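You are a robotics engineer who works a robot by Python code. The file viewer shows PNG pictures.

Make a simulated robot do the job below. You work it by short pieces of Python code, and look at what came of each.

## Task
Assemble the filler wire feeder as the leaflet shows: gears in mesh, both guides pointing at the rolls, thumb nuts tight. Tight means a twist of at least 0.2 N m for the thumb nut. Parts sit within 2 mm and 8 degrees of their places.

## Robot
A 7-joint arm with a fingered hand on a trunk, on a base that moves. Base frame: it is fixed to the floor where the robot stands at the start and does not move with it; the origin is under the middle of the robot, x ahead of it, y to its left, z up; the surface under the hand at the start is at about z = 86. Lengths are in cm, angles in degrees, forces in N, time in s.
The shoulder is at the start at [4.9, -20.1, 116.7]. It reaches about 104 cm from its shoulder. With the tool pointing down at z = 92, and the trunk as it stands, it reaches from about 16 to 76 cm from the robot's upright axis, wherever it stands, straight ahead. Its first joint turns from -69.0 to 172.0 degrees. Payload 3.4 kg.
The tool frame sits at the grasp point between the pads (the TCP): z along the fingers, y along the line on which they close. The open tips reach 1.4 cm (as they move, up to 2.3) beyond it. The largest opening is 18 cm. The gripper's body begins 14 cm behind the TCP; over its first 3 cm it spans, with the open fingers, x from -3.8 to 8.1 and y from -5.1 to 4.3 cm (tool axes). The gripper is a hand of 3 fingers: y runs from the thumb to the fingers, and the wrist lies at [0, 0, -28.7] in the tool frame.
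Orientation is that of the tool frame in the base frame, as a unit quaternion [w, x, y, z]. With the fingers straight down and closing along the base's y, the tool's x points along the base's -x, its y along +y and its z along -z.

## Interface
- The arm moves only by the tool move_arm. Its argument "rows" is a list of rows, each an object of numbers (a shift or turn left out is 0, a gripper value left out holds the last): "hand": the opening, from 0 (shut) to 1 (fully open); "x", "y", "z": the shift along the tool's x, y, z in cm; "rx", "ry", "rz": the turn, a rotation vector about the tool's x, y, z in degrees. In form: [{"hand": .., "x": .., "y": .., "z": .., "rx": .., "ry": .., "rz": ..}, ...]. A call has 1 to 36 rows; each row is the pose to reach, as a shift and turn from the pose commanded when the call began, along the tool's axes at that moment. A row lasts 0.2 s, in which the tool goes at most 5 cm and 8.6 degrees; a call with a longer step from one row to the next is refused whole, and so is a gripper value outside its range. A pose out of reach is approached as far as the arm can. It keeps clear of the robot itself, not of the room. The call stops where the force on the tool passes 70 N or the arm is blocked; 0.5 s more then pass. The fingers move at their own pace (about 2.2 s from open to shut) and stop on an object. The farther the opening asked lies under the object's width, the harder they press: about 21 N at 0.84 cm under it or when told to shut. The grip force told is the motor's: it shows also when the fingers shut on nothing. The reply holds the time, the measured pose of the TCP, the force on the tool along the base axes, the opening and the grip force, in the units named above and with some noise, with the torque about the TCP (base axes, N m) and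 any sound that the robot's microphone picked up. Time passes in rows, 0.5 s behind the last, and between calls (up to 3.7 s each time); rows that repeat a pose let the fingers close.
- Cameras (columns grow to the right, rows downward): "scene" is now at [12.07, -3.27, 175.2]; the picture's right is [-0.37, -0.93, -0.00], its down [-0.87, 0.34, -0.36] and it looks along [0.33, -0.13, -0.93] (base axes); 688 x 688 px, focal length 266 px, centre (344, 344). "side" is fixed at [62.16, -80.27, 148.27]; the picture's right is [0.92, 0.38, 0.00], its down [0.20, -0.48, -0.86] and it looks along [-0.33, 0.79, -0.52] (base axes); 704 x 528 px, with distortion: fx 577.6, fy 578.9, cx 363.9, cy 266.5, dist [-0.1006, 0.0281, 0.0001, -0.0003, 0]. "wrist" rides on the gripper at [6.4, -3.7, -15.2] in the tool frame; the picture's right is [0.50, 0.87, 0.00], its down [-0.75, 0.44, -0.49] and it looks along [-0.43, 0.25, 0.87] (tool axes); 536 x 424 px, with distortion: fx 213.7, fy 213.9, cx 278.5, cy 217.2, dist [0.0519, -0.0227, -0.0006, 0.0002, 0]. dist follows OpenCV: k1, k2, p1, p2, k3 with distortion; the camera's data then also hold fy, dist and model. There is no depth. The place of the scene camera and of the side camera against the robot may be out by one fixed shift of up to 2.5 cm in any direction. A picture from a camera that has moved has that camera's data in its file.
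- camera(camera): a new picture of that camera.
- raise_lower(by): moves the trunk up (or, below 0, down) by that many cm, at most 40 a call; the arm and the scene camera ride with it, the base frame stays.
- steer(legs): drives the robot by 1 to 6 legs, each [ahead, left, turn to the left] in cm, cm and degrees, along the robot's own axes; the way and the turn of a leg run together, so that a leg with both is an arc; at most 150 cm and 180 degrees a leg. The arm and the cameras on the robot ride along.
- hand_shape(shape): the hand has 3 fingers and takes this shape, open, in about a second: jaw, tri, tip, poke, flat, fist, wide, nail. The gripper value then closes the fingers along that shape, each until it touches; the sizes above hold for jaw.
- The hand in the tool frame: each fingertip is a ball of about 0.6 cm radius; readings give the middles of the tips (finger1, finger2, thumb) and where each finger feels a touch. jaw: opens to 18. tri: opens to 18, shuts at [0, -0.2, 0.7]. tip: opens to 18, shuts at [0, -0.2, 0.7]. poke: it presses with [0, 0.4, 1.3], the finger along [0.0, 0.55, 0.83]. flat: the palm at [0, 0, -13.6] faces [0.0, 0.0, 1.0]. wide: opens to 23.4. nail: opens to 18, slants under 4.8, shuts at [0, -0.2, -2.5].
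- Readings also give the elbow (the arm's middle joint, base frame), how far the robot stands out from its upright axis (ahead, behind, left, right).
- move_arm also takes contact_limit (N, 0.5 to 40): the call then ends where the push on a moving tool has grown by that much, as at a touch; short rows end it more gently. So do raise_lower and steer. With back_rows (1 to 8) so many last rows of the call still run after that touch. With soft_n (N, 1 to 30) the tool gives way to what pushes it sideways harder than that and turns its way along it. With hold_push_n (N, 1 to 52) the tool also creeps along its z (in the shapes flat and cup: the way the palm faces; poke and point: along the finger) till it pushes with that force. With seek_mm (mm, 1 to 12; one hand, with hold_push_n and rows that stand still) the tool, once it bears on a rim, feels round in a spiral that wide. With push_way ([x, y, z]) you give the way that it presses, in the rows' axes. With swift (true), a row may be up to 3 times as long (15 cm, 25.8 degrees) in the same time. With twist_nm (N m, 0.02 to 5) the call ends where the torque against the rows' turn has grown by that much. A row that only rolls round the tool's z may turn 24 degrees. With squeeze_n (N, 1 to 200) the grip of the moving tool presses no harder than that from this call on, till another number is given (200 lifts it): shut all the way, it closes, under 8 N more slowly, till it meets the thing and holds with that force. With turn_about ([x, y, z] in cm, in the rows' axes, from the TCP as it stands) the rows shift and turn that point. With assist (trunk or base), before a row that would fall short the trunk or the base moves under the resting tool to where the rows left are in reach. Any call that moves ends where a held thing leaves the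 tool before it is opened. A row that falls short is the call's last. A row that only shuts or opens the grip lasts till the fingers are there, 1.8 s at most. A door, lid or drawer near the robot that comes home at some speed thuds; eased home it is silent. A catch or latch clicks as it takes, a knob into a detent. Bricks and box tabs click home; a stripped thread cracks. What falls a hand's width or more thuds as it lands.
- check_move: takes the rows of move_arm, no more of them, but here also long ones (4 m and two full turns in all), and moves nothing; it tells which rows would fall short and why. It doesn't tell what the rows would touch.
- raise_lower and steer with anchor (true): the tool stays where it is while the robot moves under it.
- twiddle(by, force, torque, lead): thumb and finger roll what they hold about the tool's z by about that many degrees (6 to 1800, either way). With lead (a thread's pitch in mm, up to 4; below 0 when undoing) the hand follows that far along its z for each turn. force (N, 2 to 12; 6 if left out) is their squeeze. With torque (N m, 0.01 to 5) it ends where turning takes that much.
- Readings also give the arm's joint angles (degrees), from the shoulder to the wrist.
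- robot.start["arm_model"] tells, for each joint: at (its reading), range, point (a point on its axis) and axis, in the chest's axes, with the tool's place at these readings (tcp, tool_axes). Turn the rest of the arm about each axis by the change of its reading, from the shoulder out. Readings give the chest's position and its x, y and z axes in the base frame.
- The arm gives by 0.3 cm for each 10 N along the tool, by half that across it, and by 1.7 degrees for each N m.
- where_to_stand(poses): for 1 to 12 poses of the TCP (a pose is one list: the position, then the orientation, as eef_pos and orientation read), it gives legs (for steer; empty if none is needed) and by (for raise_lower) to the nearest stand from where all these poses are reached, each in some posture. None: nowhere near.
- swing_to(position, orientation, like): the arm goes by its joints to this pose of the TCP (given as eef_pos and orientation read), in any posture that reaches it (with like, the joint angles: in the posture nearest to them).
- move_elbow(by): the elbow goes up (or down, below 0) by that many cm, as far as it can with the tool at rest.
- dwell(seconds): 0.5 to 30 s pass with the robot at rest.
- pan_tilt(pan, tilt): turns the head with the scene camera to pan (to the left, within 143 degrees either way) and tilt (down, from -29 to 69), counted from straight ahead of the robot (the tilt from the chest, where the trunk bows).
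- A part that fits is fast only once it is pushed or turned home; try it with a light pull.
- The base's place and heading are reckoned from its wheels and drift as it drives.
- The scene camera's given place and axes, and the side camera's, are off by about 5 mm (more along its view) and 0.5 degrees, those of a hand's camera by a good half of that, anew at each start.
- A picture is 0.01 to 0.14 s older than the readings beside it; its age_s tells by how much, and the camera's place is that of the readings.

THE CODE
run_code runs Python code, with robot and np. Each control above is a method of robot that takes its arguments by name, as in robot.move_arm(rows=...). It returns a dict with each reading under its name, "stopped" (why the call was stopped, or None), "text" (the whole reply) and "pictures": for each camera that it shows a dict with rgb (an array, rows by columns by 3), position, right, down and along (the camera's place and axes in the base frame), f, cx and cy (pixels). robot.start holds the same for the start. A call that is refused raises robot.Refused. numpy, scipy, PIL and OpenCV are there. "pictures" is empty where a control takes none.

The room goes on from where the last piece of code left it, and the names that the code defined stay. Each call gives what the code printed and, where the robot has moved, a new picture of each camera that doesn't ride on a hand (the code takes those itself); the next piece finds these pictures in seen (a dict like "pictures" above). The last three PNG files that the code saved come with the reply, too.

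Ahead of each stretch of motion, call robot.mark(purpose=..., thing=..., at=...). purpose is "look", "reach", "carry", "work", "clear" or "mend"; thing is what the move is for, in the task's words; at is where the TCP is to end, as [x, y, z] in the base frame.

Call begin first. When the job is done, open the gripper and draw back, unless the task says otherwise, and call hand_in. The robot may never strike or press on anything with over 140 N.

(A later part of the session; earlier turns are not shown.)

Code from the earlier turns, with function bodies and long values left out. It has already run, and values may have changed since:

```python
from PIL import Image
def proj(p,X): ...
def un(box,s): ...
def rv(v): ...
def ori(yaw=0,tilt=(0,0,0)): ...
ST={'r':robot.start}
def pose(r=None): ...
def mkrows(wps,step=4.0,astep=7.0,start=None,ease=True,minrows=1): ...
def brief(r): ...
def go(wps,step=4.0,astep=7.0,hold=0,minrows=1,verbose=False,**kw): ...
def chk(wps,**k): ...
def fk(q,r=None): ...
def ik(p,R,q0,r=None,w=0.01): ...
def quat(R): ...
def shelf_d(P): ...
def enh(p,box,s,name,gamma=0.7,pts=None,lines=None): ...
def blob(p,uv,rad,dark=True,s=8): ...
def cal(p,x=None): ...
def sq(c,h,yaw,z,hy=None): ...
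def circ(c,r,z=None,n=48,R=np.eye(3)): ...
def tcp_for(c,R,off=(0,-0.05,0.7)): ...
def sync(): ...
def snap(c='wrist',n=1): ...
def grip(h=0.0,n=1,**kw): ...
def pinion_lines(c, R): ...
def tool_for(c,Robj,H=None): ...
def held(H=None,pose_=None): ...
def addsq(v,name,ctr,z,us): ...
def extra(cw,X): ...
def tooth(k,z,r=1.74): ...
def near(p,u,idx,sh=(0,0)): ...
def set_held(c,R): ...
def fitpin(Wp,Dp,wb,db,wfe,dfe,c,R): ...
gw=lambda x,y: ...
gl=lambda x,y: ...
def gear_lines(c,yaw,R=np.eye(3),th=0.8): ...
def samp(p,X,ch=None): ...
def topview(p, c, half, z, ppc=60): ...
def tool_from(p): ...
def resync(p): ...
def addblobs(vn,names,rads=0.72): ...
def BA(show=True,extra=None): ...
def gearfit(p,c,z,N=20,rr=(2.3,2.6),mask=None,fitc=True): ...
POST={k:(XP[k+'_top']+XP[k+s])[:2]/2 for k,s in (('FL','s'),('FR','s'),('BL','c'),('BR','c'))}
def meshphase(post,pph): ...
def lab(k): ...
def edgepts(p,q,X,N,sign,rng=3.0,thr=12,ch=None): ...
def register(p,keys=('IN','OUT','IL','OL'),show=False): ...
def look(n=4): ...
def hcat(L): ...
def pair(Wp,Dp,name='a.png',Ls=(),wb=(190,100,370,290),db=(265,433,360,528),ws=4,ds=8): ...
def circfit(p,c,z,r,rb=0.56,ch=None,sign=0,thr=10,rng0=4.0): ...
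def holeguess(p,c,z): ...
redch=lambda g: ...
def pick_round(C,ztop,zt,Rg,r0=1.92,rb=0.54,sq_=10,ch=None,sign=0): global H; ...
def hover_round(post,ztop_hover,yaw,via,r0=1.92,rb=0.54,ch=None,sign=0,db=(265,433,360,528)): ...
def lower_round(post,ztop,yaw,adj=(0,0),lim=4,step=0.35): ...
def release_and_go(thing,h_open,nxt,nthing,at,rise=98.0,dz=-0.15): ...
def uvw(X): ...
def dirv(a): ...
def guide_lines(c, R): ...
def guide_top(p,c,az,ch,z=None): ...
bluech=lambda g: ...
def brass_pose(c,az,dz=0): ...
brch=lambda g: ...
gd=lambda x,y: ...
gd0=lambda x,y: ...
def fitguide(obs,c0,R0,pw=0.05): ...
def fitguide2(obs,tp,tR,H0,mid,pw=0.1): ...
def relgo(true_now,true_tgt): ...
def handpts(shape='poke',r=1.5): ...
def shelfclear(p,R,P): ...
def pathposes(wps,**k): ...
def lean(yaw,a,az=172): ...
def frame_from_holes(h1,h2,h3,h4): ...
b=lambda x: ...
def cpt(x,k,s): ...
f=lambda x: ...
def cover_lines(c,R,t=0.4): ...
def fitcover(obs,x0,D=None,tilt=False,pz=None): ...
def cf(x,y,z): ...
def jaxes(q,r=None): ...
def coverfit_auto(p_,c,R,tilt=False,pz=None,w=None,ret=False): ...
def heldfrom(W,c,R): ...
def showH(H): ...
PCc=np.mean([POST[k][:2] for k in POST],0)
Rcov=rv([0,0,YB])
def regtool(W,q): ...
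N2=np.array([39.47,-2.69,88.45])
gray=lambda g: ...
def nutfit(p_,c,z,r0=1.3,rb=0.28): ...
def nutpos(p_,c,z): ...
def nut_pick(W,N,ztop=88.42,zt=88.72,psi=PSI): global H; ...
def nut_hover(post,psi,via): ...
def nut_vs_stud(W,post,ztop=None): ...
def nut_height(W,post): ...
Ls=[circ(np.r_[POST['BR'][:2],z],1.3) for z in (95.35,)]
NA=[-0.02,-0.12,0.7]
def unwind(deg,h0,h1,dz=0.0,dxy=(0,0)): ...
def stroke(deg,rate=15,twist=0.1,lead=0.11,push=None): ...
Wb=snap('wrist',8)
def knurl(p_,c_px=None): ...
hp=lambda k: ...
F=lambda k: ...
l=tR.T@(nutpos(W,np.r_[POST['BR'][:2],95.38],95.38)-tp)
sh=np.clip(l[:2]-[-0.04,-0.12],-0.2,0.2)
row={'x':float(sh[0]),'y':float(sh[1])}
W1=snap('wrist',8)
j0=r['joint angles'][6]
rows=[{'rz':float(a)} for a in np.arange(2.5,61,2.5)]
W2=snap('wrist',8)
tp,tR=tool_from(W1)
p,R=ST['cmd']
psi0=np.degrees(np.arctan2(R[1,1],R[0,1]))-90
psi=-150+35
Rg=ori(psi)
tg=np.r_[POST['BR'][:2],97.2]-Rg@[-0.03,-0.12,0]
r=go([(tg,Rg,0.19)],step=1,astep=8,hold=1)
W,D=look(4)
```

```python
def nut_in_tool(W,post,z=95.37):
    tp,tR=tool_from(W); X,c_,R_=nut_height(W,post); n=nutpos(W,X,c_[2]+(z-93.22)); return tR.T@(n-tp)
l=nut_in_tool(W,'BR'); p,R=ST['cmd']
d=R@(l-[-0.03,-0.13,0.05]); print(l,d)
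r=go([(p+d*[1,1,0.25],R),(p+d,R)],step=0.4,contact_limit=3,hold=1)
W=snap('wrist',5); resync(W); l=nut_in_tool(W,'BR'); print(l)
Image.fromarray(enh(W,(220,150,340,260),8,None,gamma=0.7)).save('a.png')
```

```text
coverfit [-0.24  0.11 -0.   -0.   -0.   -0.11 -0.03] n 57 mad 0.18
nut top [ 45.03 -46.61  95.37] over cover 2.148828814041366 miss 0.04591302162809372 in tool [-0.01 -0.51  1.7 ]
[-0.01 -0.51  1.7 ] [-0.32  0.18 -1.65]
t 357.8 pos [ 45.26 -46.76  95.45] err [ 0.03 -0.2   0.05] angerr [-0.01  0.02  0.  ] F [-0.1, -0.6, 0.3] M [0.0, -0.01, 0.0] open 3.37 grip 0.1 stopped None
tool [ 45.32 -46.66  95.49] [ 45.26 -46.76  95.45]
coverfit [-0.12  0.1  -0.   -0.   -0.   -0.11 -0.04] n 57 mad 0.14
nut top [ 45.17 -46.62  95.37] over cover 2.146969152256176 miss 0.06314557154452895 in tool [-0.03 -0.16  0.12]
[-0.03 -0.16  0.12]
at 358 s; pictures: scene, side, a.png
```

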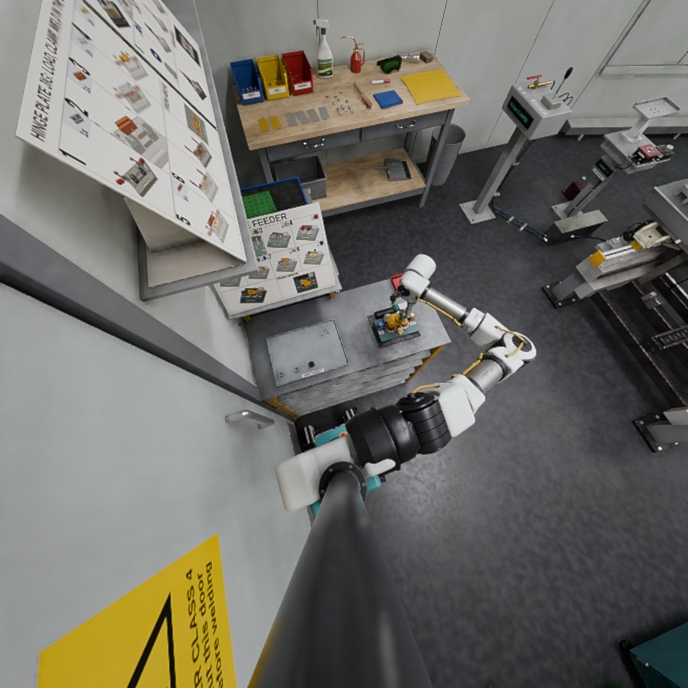

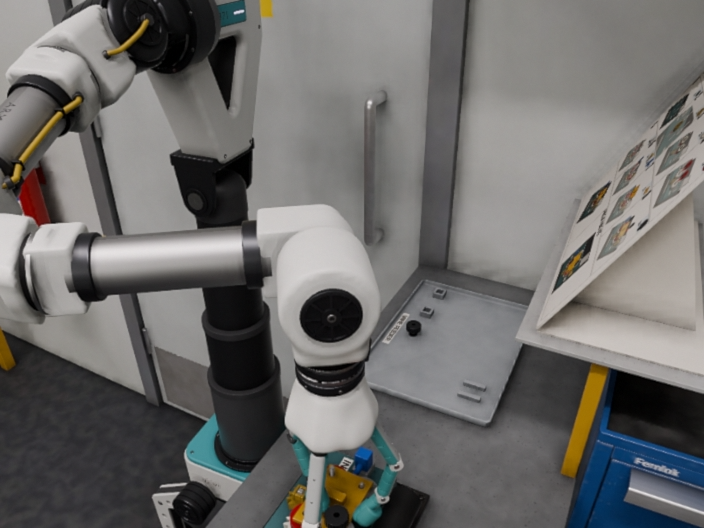

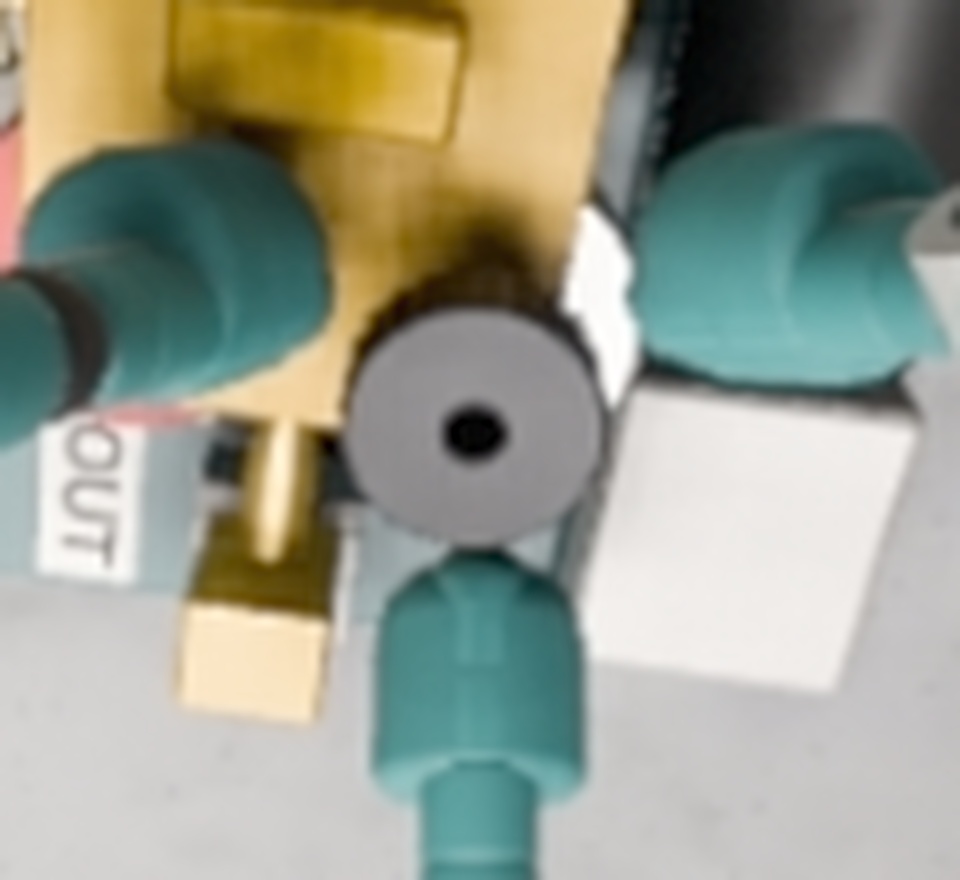

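```python
robot.mark(purpose="work",thing="thumb nut",at=[45.3,-46.7,95.35])
r=robot.move_arm(rows=[{'z':0.1,'hand':0.15},{'z':0.1,'hand':0.0},{'z':0.1,'hand':0.0},{'z':0.1,'hand':0.0}],squeeze_n=19); ST['r']=r; ST['hand']=0.0
def rep(r): print('J7',r['joint angles'][6],'pos',r['eef_pos'],'grip',r['finger_force'],'M',r['moment'],'F',r['contact_force'],r['fingertips'],[l for l in r['text'].split('\n') if 'touch' in l or 'sound' in l],r['stopped'])
rep(r); PW=[snap('wrist',6)]
r=robot.move_arm(rows=[{'rz':float(a)} for a in (2,4,6,8,10,12)],twist_nm=0.3,turn_about=NA); ST['r']=r; rep(r); PW.append(snap('wrist',6))
Image.fromarray(hcat([enh(p_,(255,172,305,227),16,None,gamma=0.5) for p_ in PW])).save('a.png')
```

```text
J7 56.2 pos [45.08, -46.67, 95.35] grip 19.1 M [0.03, -0.07, 0.0] F [0.0, 0.8, 0.9] [[1.49, 0.78, 0.64], [-1.27, 0.85, 0.52], [0.0, -1.62, 0.51]] ['touch: [[1.17, 0.67, 0.6], [-0.97, 0.59, 0.55], [-0.07, -1.38, 0.49]]'] None
J7 67.6 pos [45.04, -46.69, 95.35] grip 18.8 M [0.02, 0.01, 0.22] F [-1.7, -1.6, 0.1] [[1.65, 0.61, 0.54], [-1.24, 0.87, 0.5], [0.0, -1.62, 0.51]] ['touch: [[1.27, 0.63, 0.53], [-0.86, 0.69, 0.55], [0.11, -1.36, 0.54]]'] None
at 361 s; pictures: scene, side, a.png
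```

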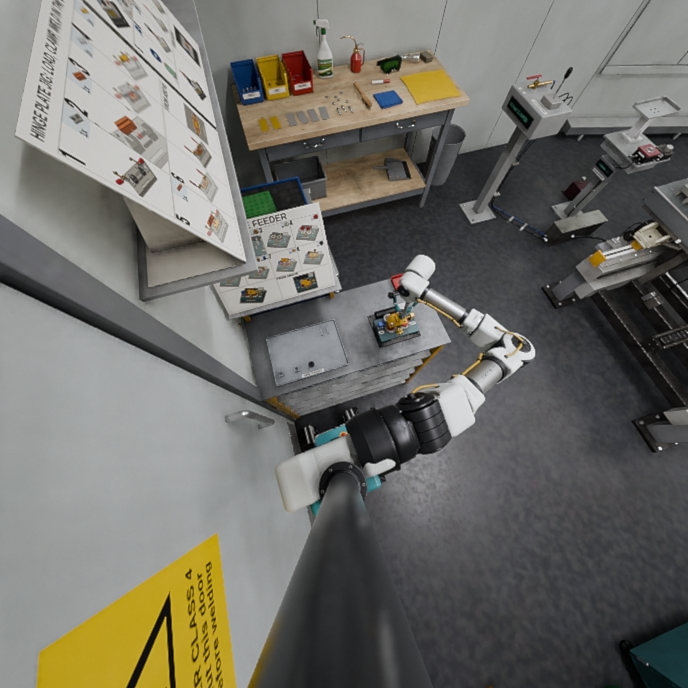

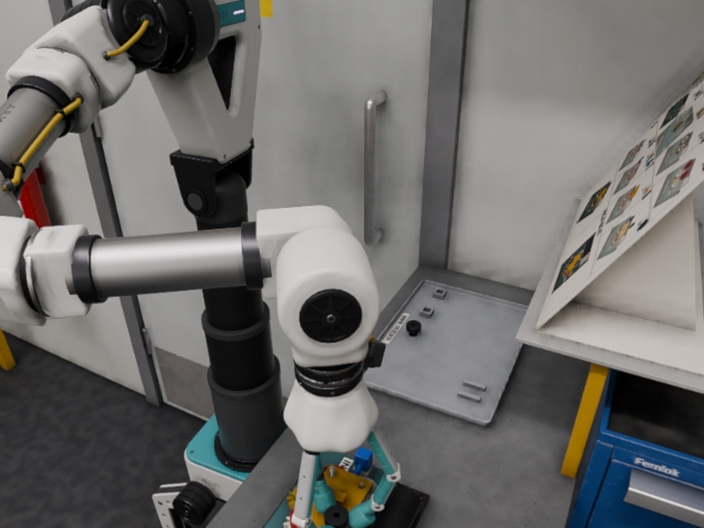

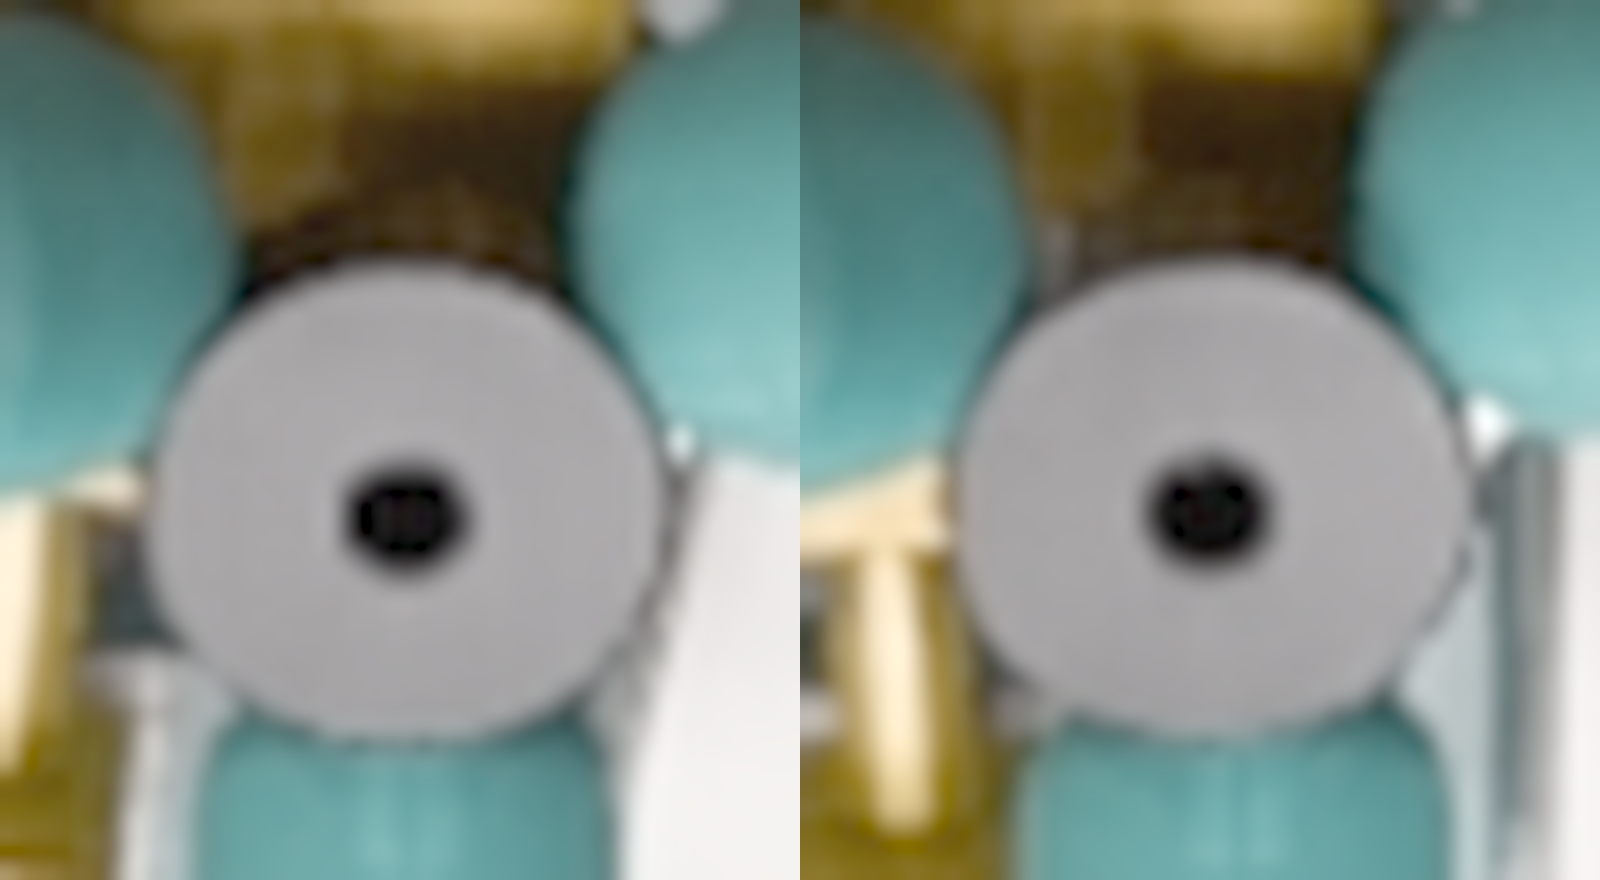

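```python
r=robot.move_arm(rows=[{'rz':float(a)} for a in (2,4,6,8,10,12)],twist_nm=0.1,turn_about=NA); ST['r']=r; rep(r); PW.append(snap('wrist',6))
Image.fromarray(hcat([enh(p_,(255,172,305,227),16,None,gamma=0.5) for p_ in PW[-2:]])).save('a.png')
```

```text
J7 79.1 pos [45.04, -46.95, 95.28] grip 19.0 M [-0.01, 0.07, 0.19] F [-3.9, -3.4, 0.5] [[1.41, 0.85, 0.62], [-1.3, 0.38, 0.5], [0.0, -1.67, 0.61]] ['touch: [[1.1, 0.75, 0.58], [-0.99, 0.2, 0.51], [0.11, -1.31, 0.65]]'] None
at 363 s; pictures: scene, side, a.png
```

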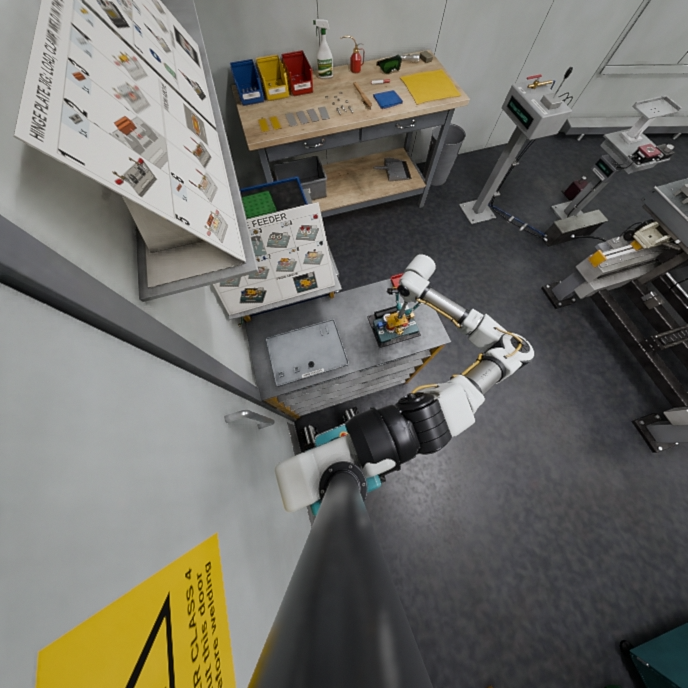

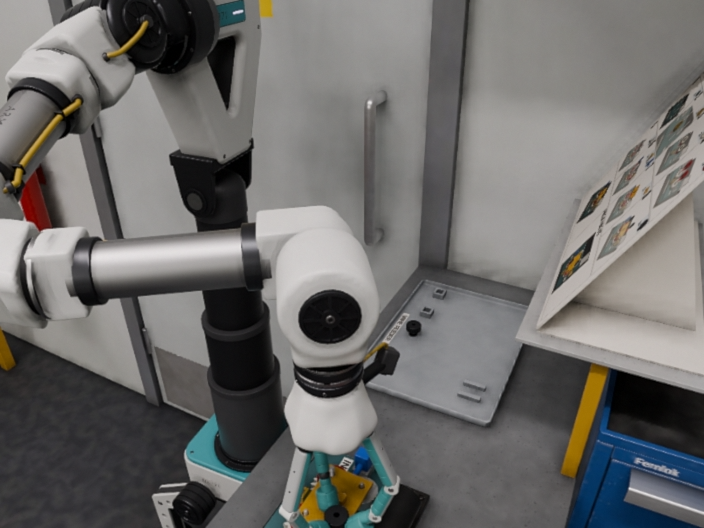

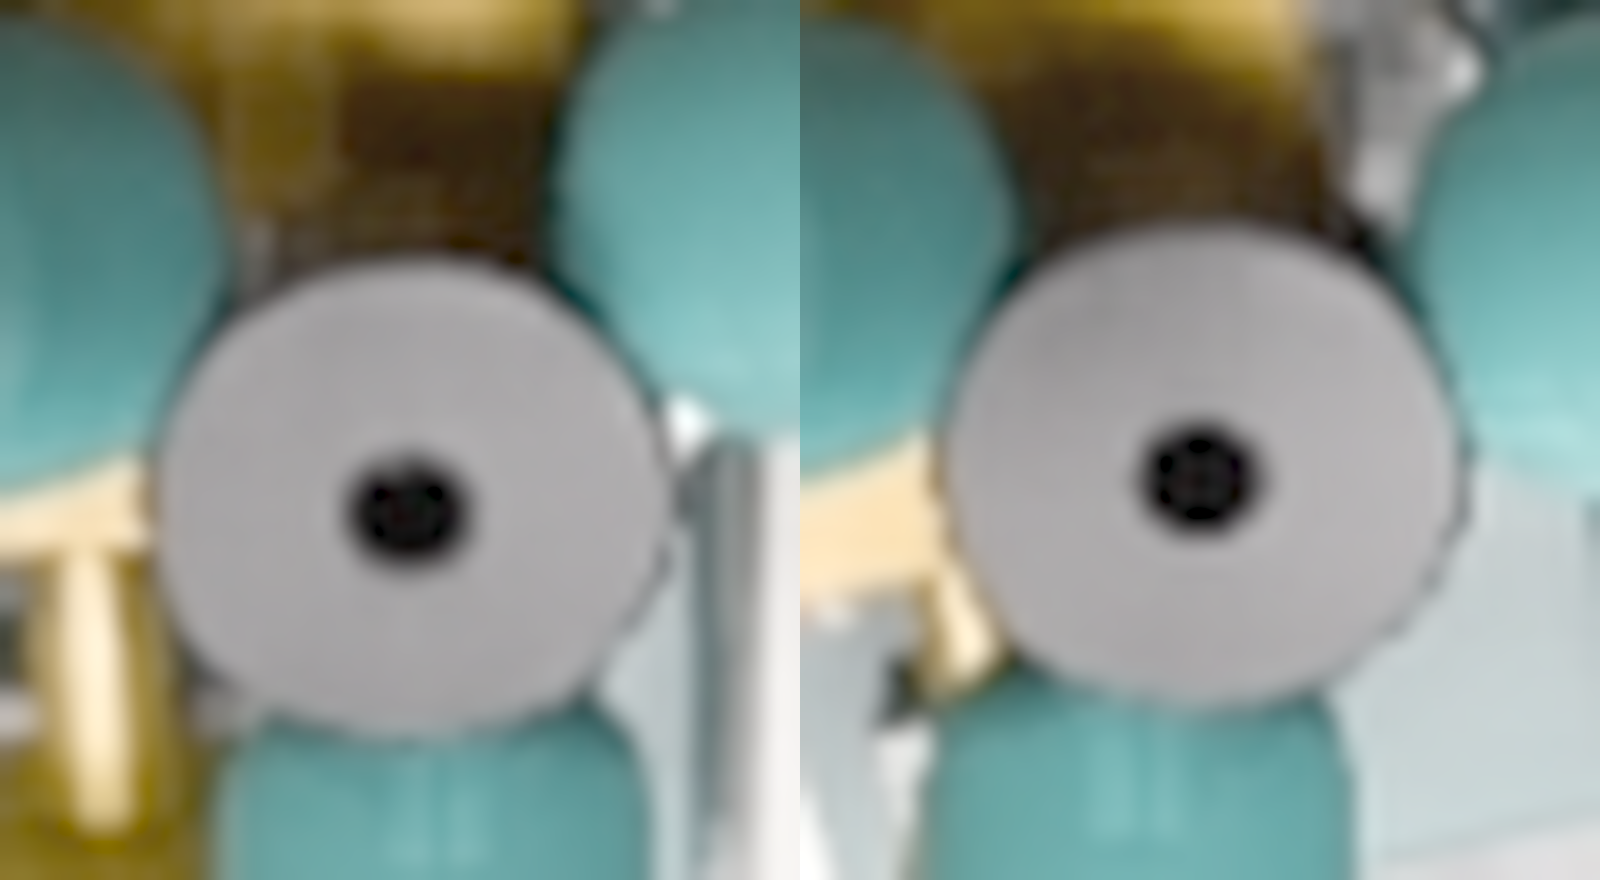

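```python
rr=robot.camera(camera='scene'); print({k:v for k,v in rr.items() if k!='pictures'})
```

```text
{'stopped': None, 'text': 'taken', 'taken': ''}
at 363 s; pictures: none, as the robot has not moved
```

```python
Image.fromarray(hcat([enh(p_,(170,120,390,340),4,None,gamma=0.7) for p_ in (PW[0],PW[2])])).save('b.png')
r=robot.move_arm(rows=[{'hand':0.17,'rz':-4.0},{'hand':0.17,'rz':-14.0},{'hand':0.17,'rz':-22.0}],turn_about=NA); ST['r']=r; ST['hand']=0.17; rep(r)
W=snap('wrist',5); resync(W); l=nut_in_tool(W,'BR'); print(l)
Image.fromarray(enh(W,(220,150,340,260),8,None,gamma=0.7)).save('a.png')
```

```text
J7 58.0 pos [45.2, -46.74, 95.37] grip 0.1 M [0.0, -0.01, 0.01] F [-0.8, -1.2, 0.3] [[1.67, 1.03, 0.66], [-1.6, 0.59, 0.6], [-0.01, -1.9, 0.66]] ['touch: [-, [-1.17, 0.33, 0.59], -]'] None
tool [ 45.37 -46.62  95.4 ] [ 45.2  -46.74  95.37]
coverfit [-0.06  0.18 -0.   -0.   -0.   -0.03 -0.04] n 57 mad 0.14
nut top [ 45.22 -46.54  95.41] over cover 2.1923965441777966 miss 0.049368280702363036 in tool [ 0.01 -0.17 -0.01]
[-0.01 -0.16  0.03]
at 365 s; pictures: scene, side, b.png, a.png
```

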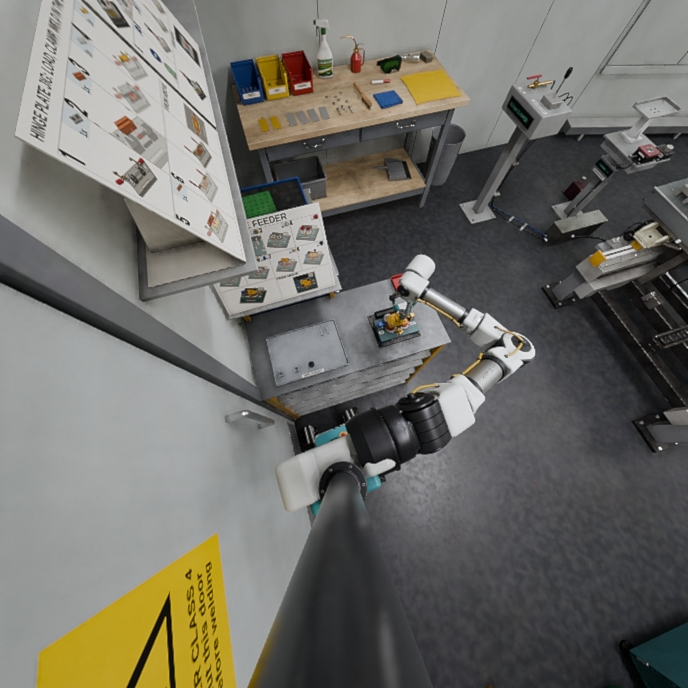

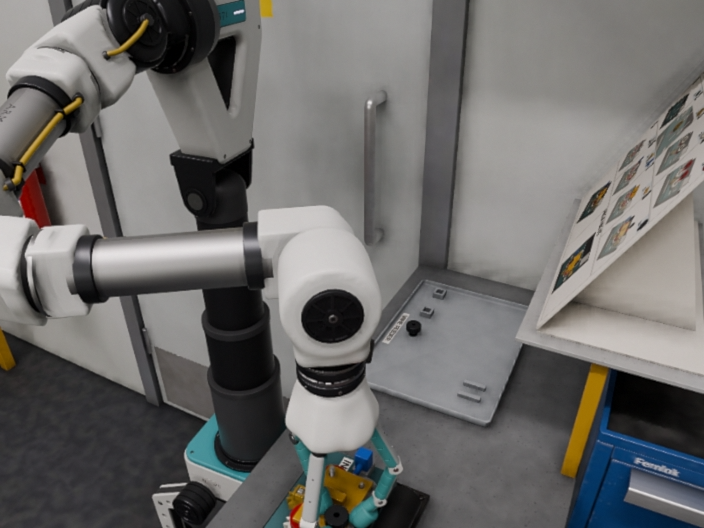

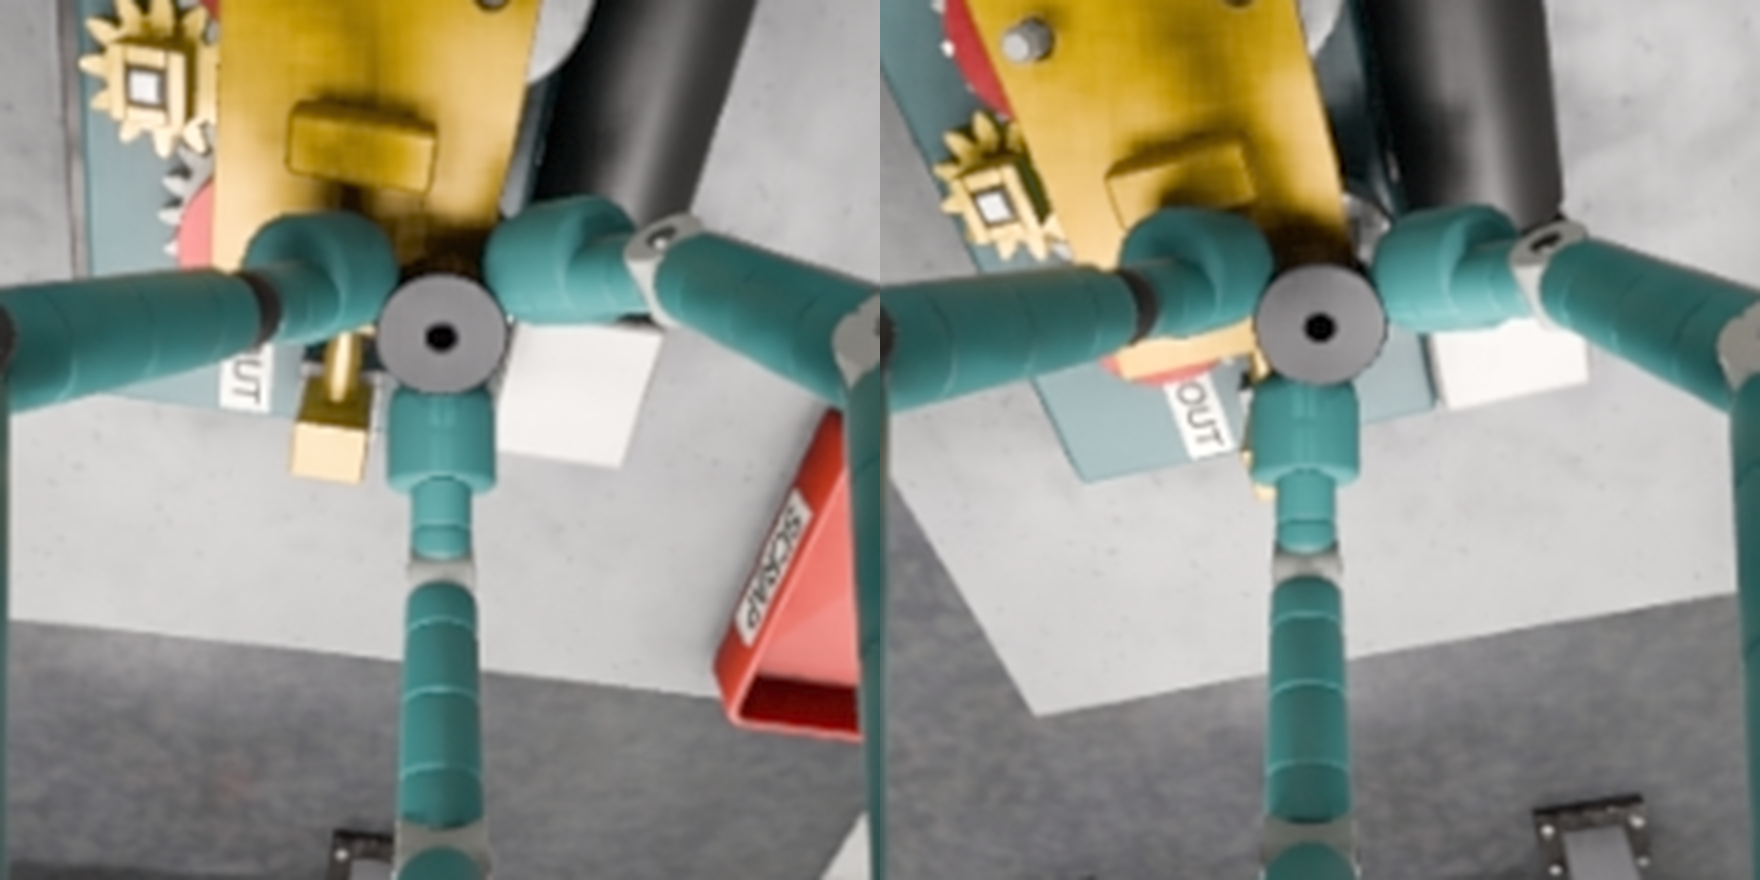

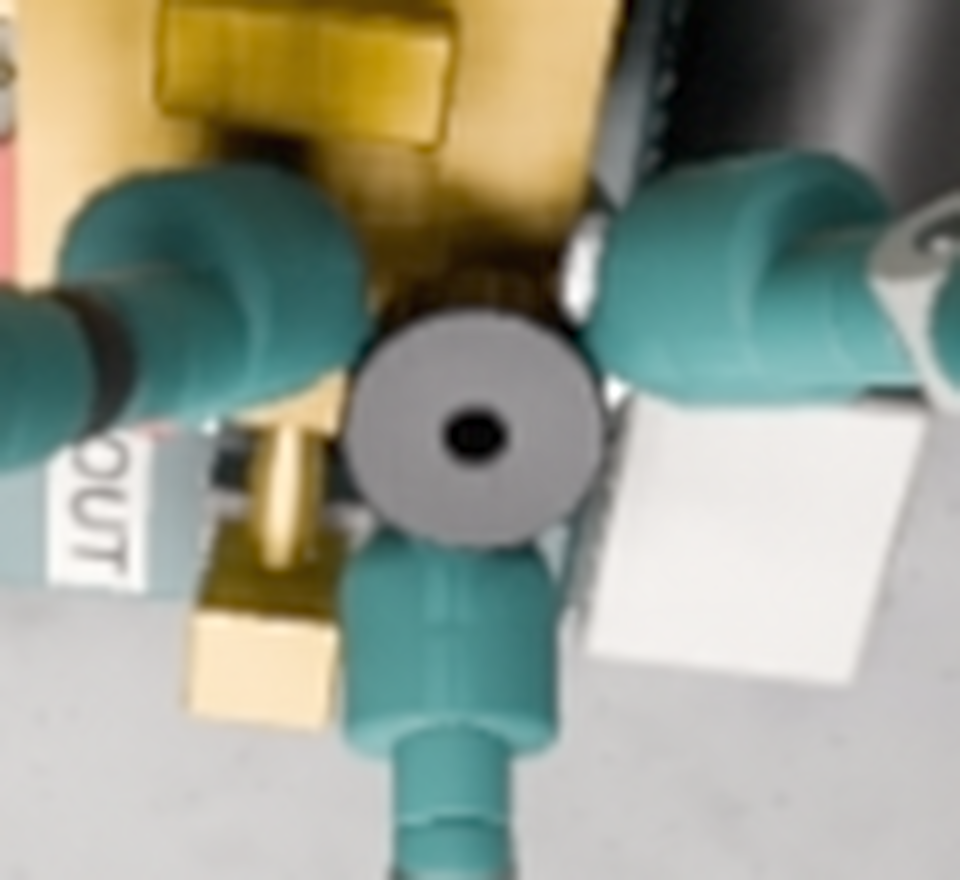

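```python
r=robot.move_arm(rows=[{'hand':0.19},{'hand':0.0},{'hand':0.0},{'hand':0.0},{'hand':0.0}],squeeze_n=200); ST['r']=r; ST['hand']=0.0; rep(r); PW=[snap('wrist',6)]; PS=[snap('side',6)]
r=robot.move_arm(rows=[{'rz':float(a)} for a in (4,8,12,16,20)],twist_nm=0.26,turn_about=NA); ST['r']=r; rep(r); PW.append(snap('wrist',6)); PS.append(snap('side',6))
Image.fromarray(hcat([enh(p_,(250,167,310,232),13,None,gamma=0.5) for p_ in PW])).save('a.png')
Image.fromarray(hcat([enh(p_,(315,495,360,528),17,None,gamma=0.45) for p_ in PS])).save('b.png')
```

```text
J7 57.9 pos [45.11, -46.65, 95.19] grip 21.1 M [0.04, -0.03, 0.01] F [-0.7, 2.6, 0.6] [[1.36, 0.8, 0.73], [-1.43, 0.82, 0.61], [-0.07, -1.57, 0.54]] ['touch: [[1.08, 0.62, 0.75], [-1.15, 0.57, 0.61], [0.06, -1.26, 0.53]]'] None
J7 77.2 pos [45.01, -46.73, 95.22] grip 20.8 M [0.02, 0.02, 0.26] F [-2.3, -0.2, -0.3] [[1.71, 0.46, 0.66], [-0.98, 0.99, 0.61], [-0.07, -1.57, 0.54]] ['touch: [[1.38, 0.29, 0.69], [-0.7, 0.79, 0.63], [0.1, -1.31, 0.56]]'] None
at 368 s; pictures: scene, side, a.png, b.png
```

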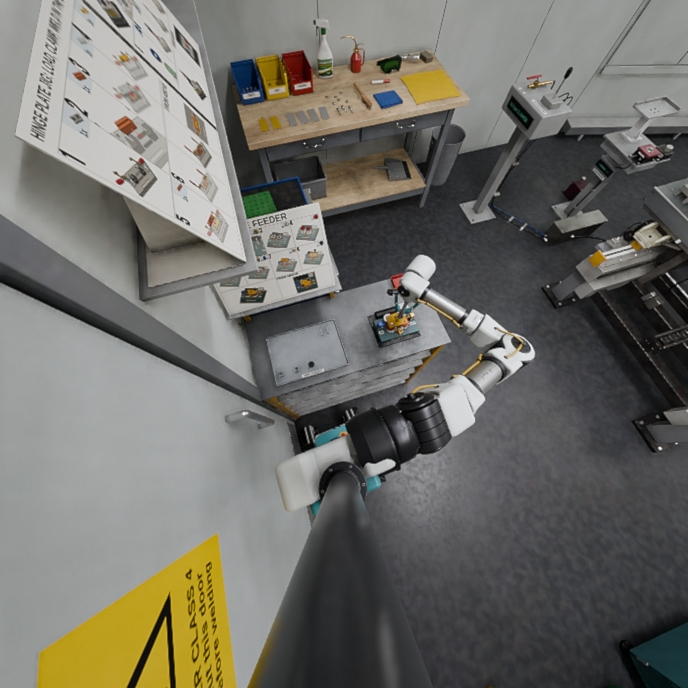

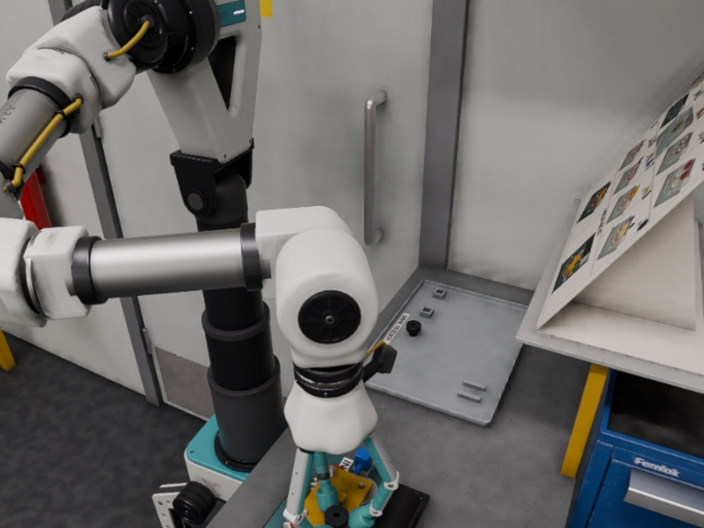

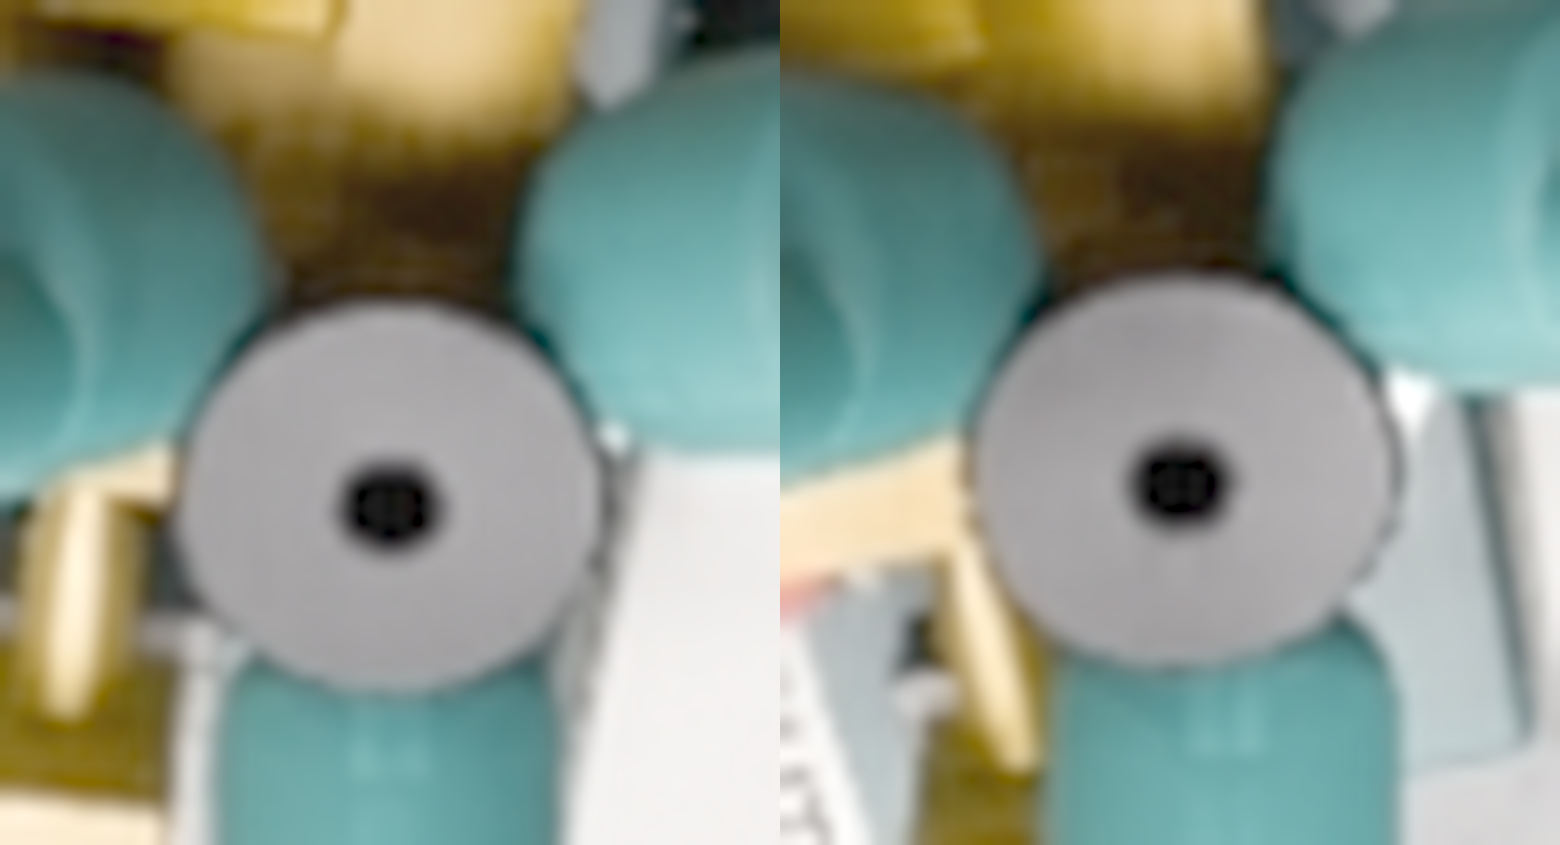

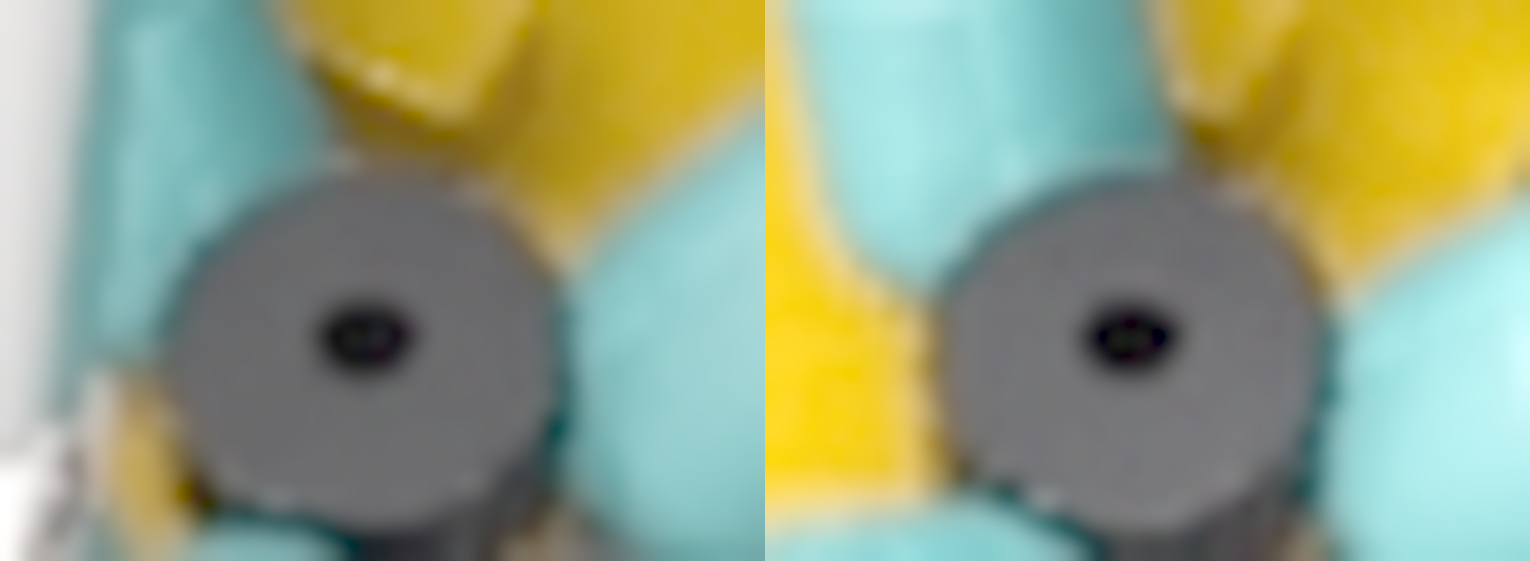

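```python
r=robot.move_arm(rows=[{'rz':2.0},{'rz':4.0}],turn_about=NA); ST['r']=r; rep(r)
r=robot.dwell(seconds=0.5); ST['r']=r; rep(r)
```

```text
J7 80.9 pos [45.09, -46.8, 95.35] grip 21.2 M [0.03, 0.05, 0.31] F [-0.5, 2.3, 0.6] [[1.42, 0.67, 0.71], [-1.37, 0.71, 0.63], [-0.07, -1.57, 0.54]] ['touch: [[1.16, 0.57, 0.75], [-1.1, 0.42, 0.58], [0.02, -1.34, 0.62]]'] None
J7 80.9 pos [45.09, -46.81, 95.35] grip 20.8 M [0.02, -0.01, 0.33] F [-0.9, 3.3, -0.4] [[1.42, 0.67, 0.71], [-1.37, 0.71, 0.63], [-0.07, -1.57, 0.54]] ['touch: [[1.03, 0.53, 0.67], [-1.08, 0.51, 0.59], [0.04, -1.34, 0.63]]'] None
at 371 s; pictures: scene, side
```

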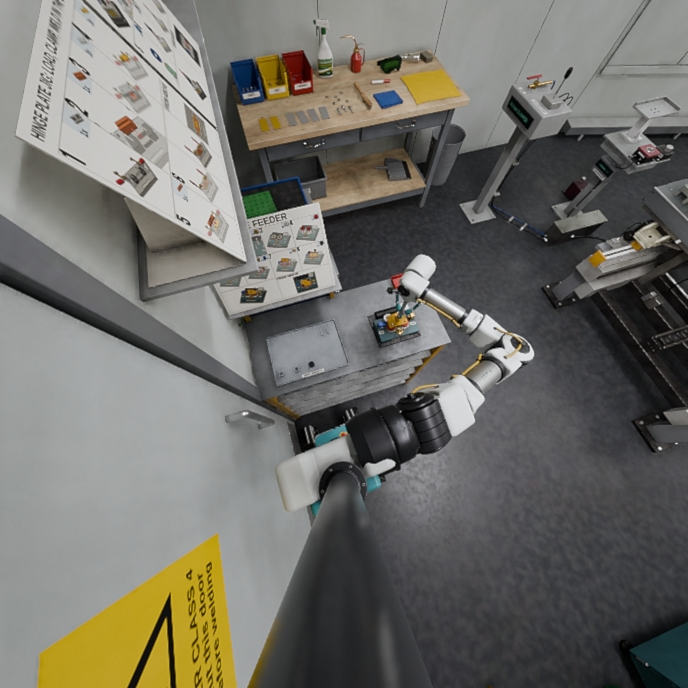

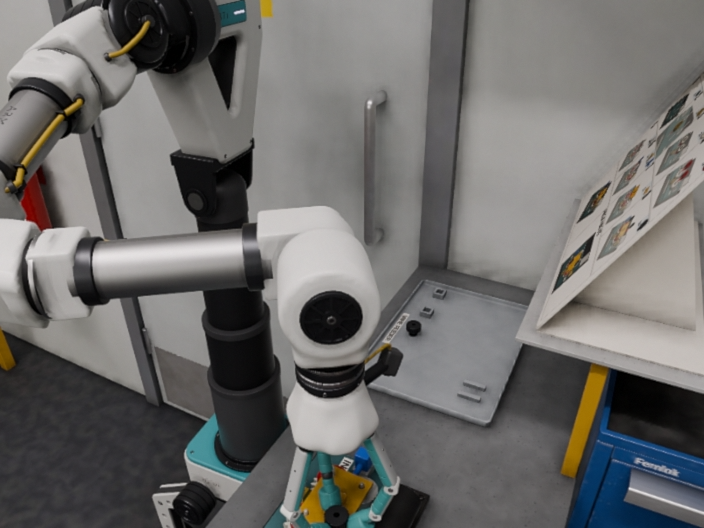

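```python
W=snap('wrist',3); resync(W); p,R=ST['cmd']
robot.mark(purpose="clear",thing="thumb nut",at=[45.0,-46.0,98.5])
r=robot.move_arm(rows=[{'hand':0.19},{'hand':0.19}],squeeze_n=8); ST['r']=r; ST['hand']=0.19; rep(r)
psi0=np.degrees(np.arctan2(R[1,1],R[0,1]))-90; psi0=(psi0+180)%360-180; print(psi0)
if r['finger_force']<1 and 'touch' not in r['text']:
    robot.mark(purpose="reach",thing="thumb nut",at=[39.5,-2.7,88.7])
    PS2=-20
    wps=[(p+[0,0,2.4],R),(np.array([44.5,-43.5,98.8]),ori(psi0+12)),(np.array([42,-28,98.0]),ori(psi0+55)),(np.array([39.8,-7,93.0]),ori(PS2-8)),(np.r_[N2[:2],90.6],ori(PS2),0.2)]
    chk(wps,step=3.6,astep=8)
    r=go(wps,step=3.6,astep=8,hold=1); rep(r); print(r['joint angles'])
    W,D=look(4); resync(W)
    Ls2=[circ(N2,1.3),circ(N2,1.3,87.5),circ(N2,0.65,86.3),circ(N2,0.32)]
    Image.fromarray(hcat([enh(W,(240,150,320,230),10,None,gamma=.8,lines=[proj(cal(W),l) for l in Ls2]),enh(D,(275,438,385,528),9,None,gamma=0.8)])).save('a.png')
```

```text
tool [ 45.19 -46.72  95.34] [ 45.09 -46.81  95.35]
J7 81.4 pos [45.21, -46.85, 95.45] grip 0.1 M [0.01, 0.04, -0.01] F [0.0, -0.4, -0.5] [[1.94, 1.15, 0.69], [-2.05, 1.25, 0.77], [-0.01, -2.28, 0.69]] [] None
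-140.13381820544478
18 every row is in reach
fingertips at the last pose, as now bent (base frame): [[38.5, -1.0, 89.6], [42.3, -2.3, 89.5], [39.2, -4.9, 89.6]]
t 377.2 pos [39.83 -2.72 90.51] err [ 0.36 -0.03 -0.09] angerr [-0.17 -0.32 -0.39] F [0.6, 0.2, -0.7] M [0.02, 0.02, 0.03] open 3.59 grip 0.1 stopped None
J7 17.1 pos [39.83, -2.72, 90.51] grip 0.1 M [0.02, 0.02, 0.03] F [0.6, 0.2, -0.7] [[2.05, 1.18, 0.72], [-2.03, 1.24, 0.87], [0.07, -2.43, 0.68]] [] None
[47.7, 30.5, -77.2, 125.0, 53.8, -101.6, 17.1]
tool [39.82 -2.67 90.5 ] [39.83 -2.72 90.51]
at 377 s; pictures: scene, side, a.png
```

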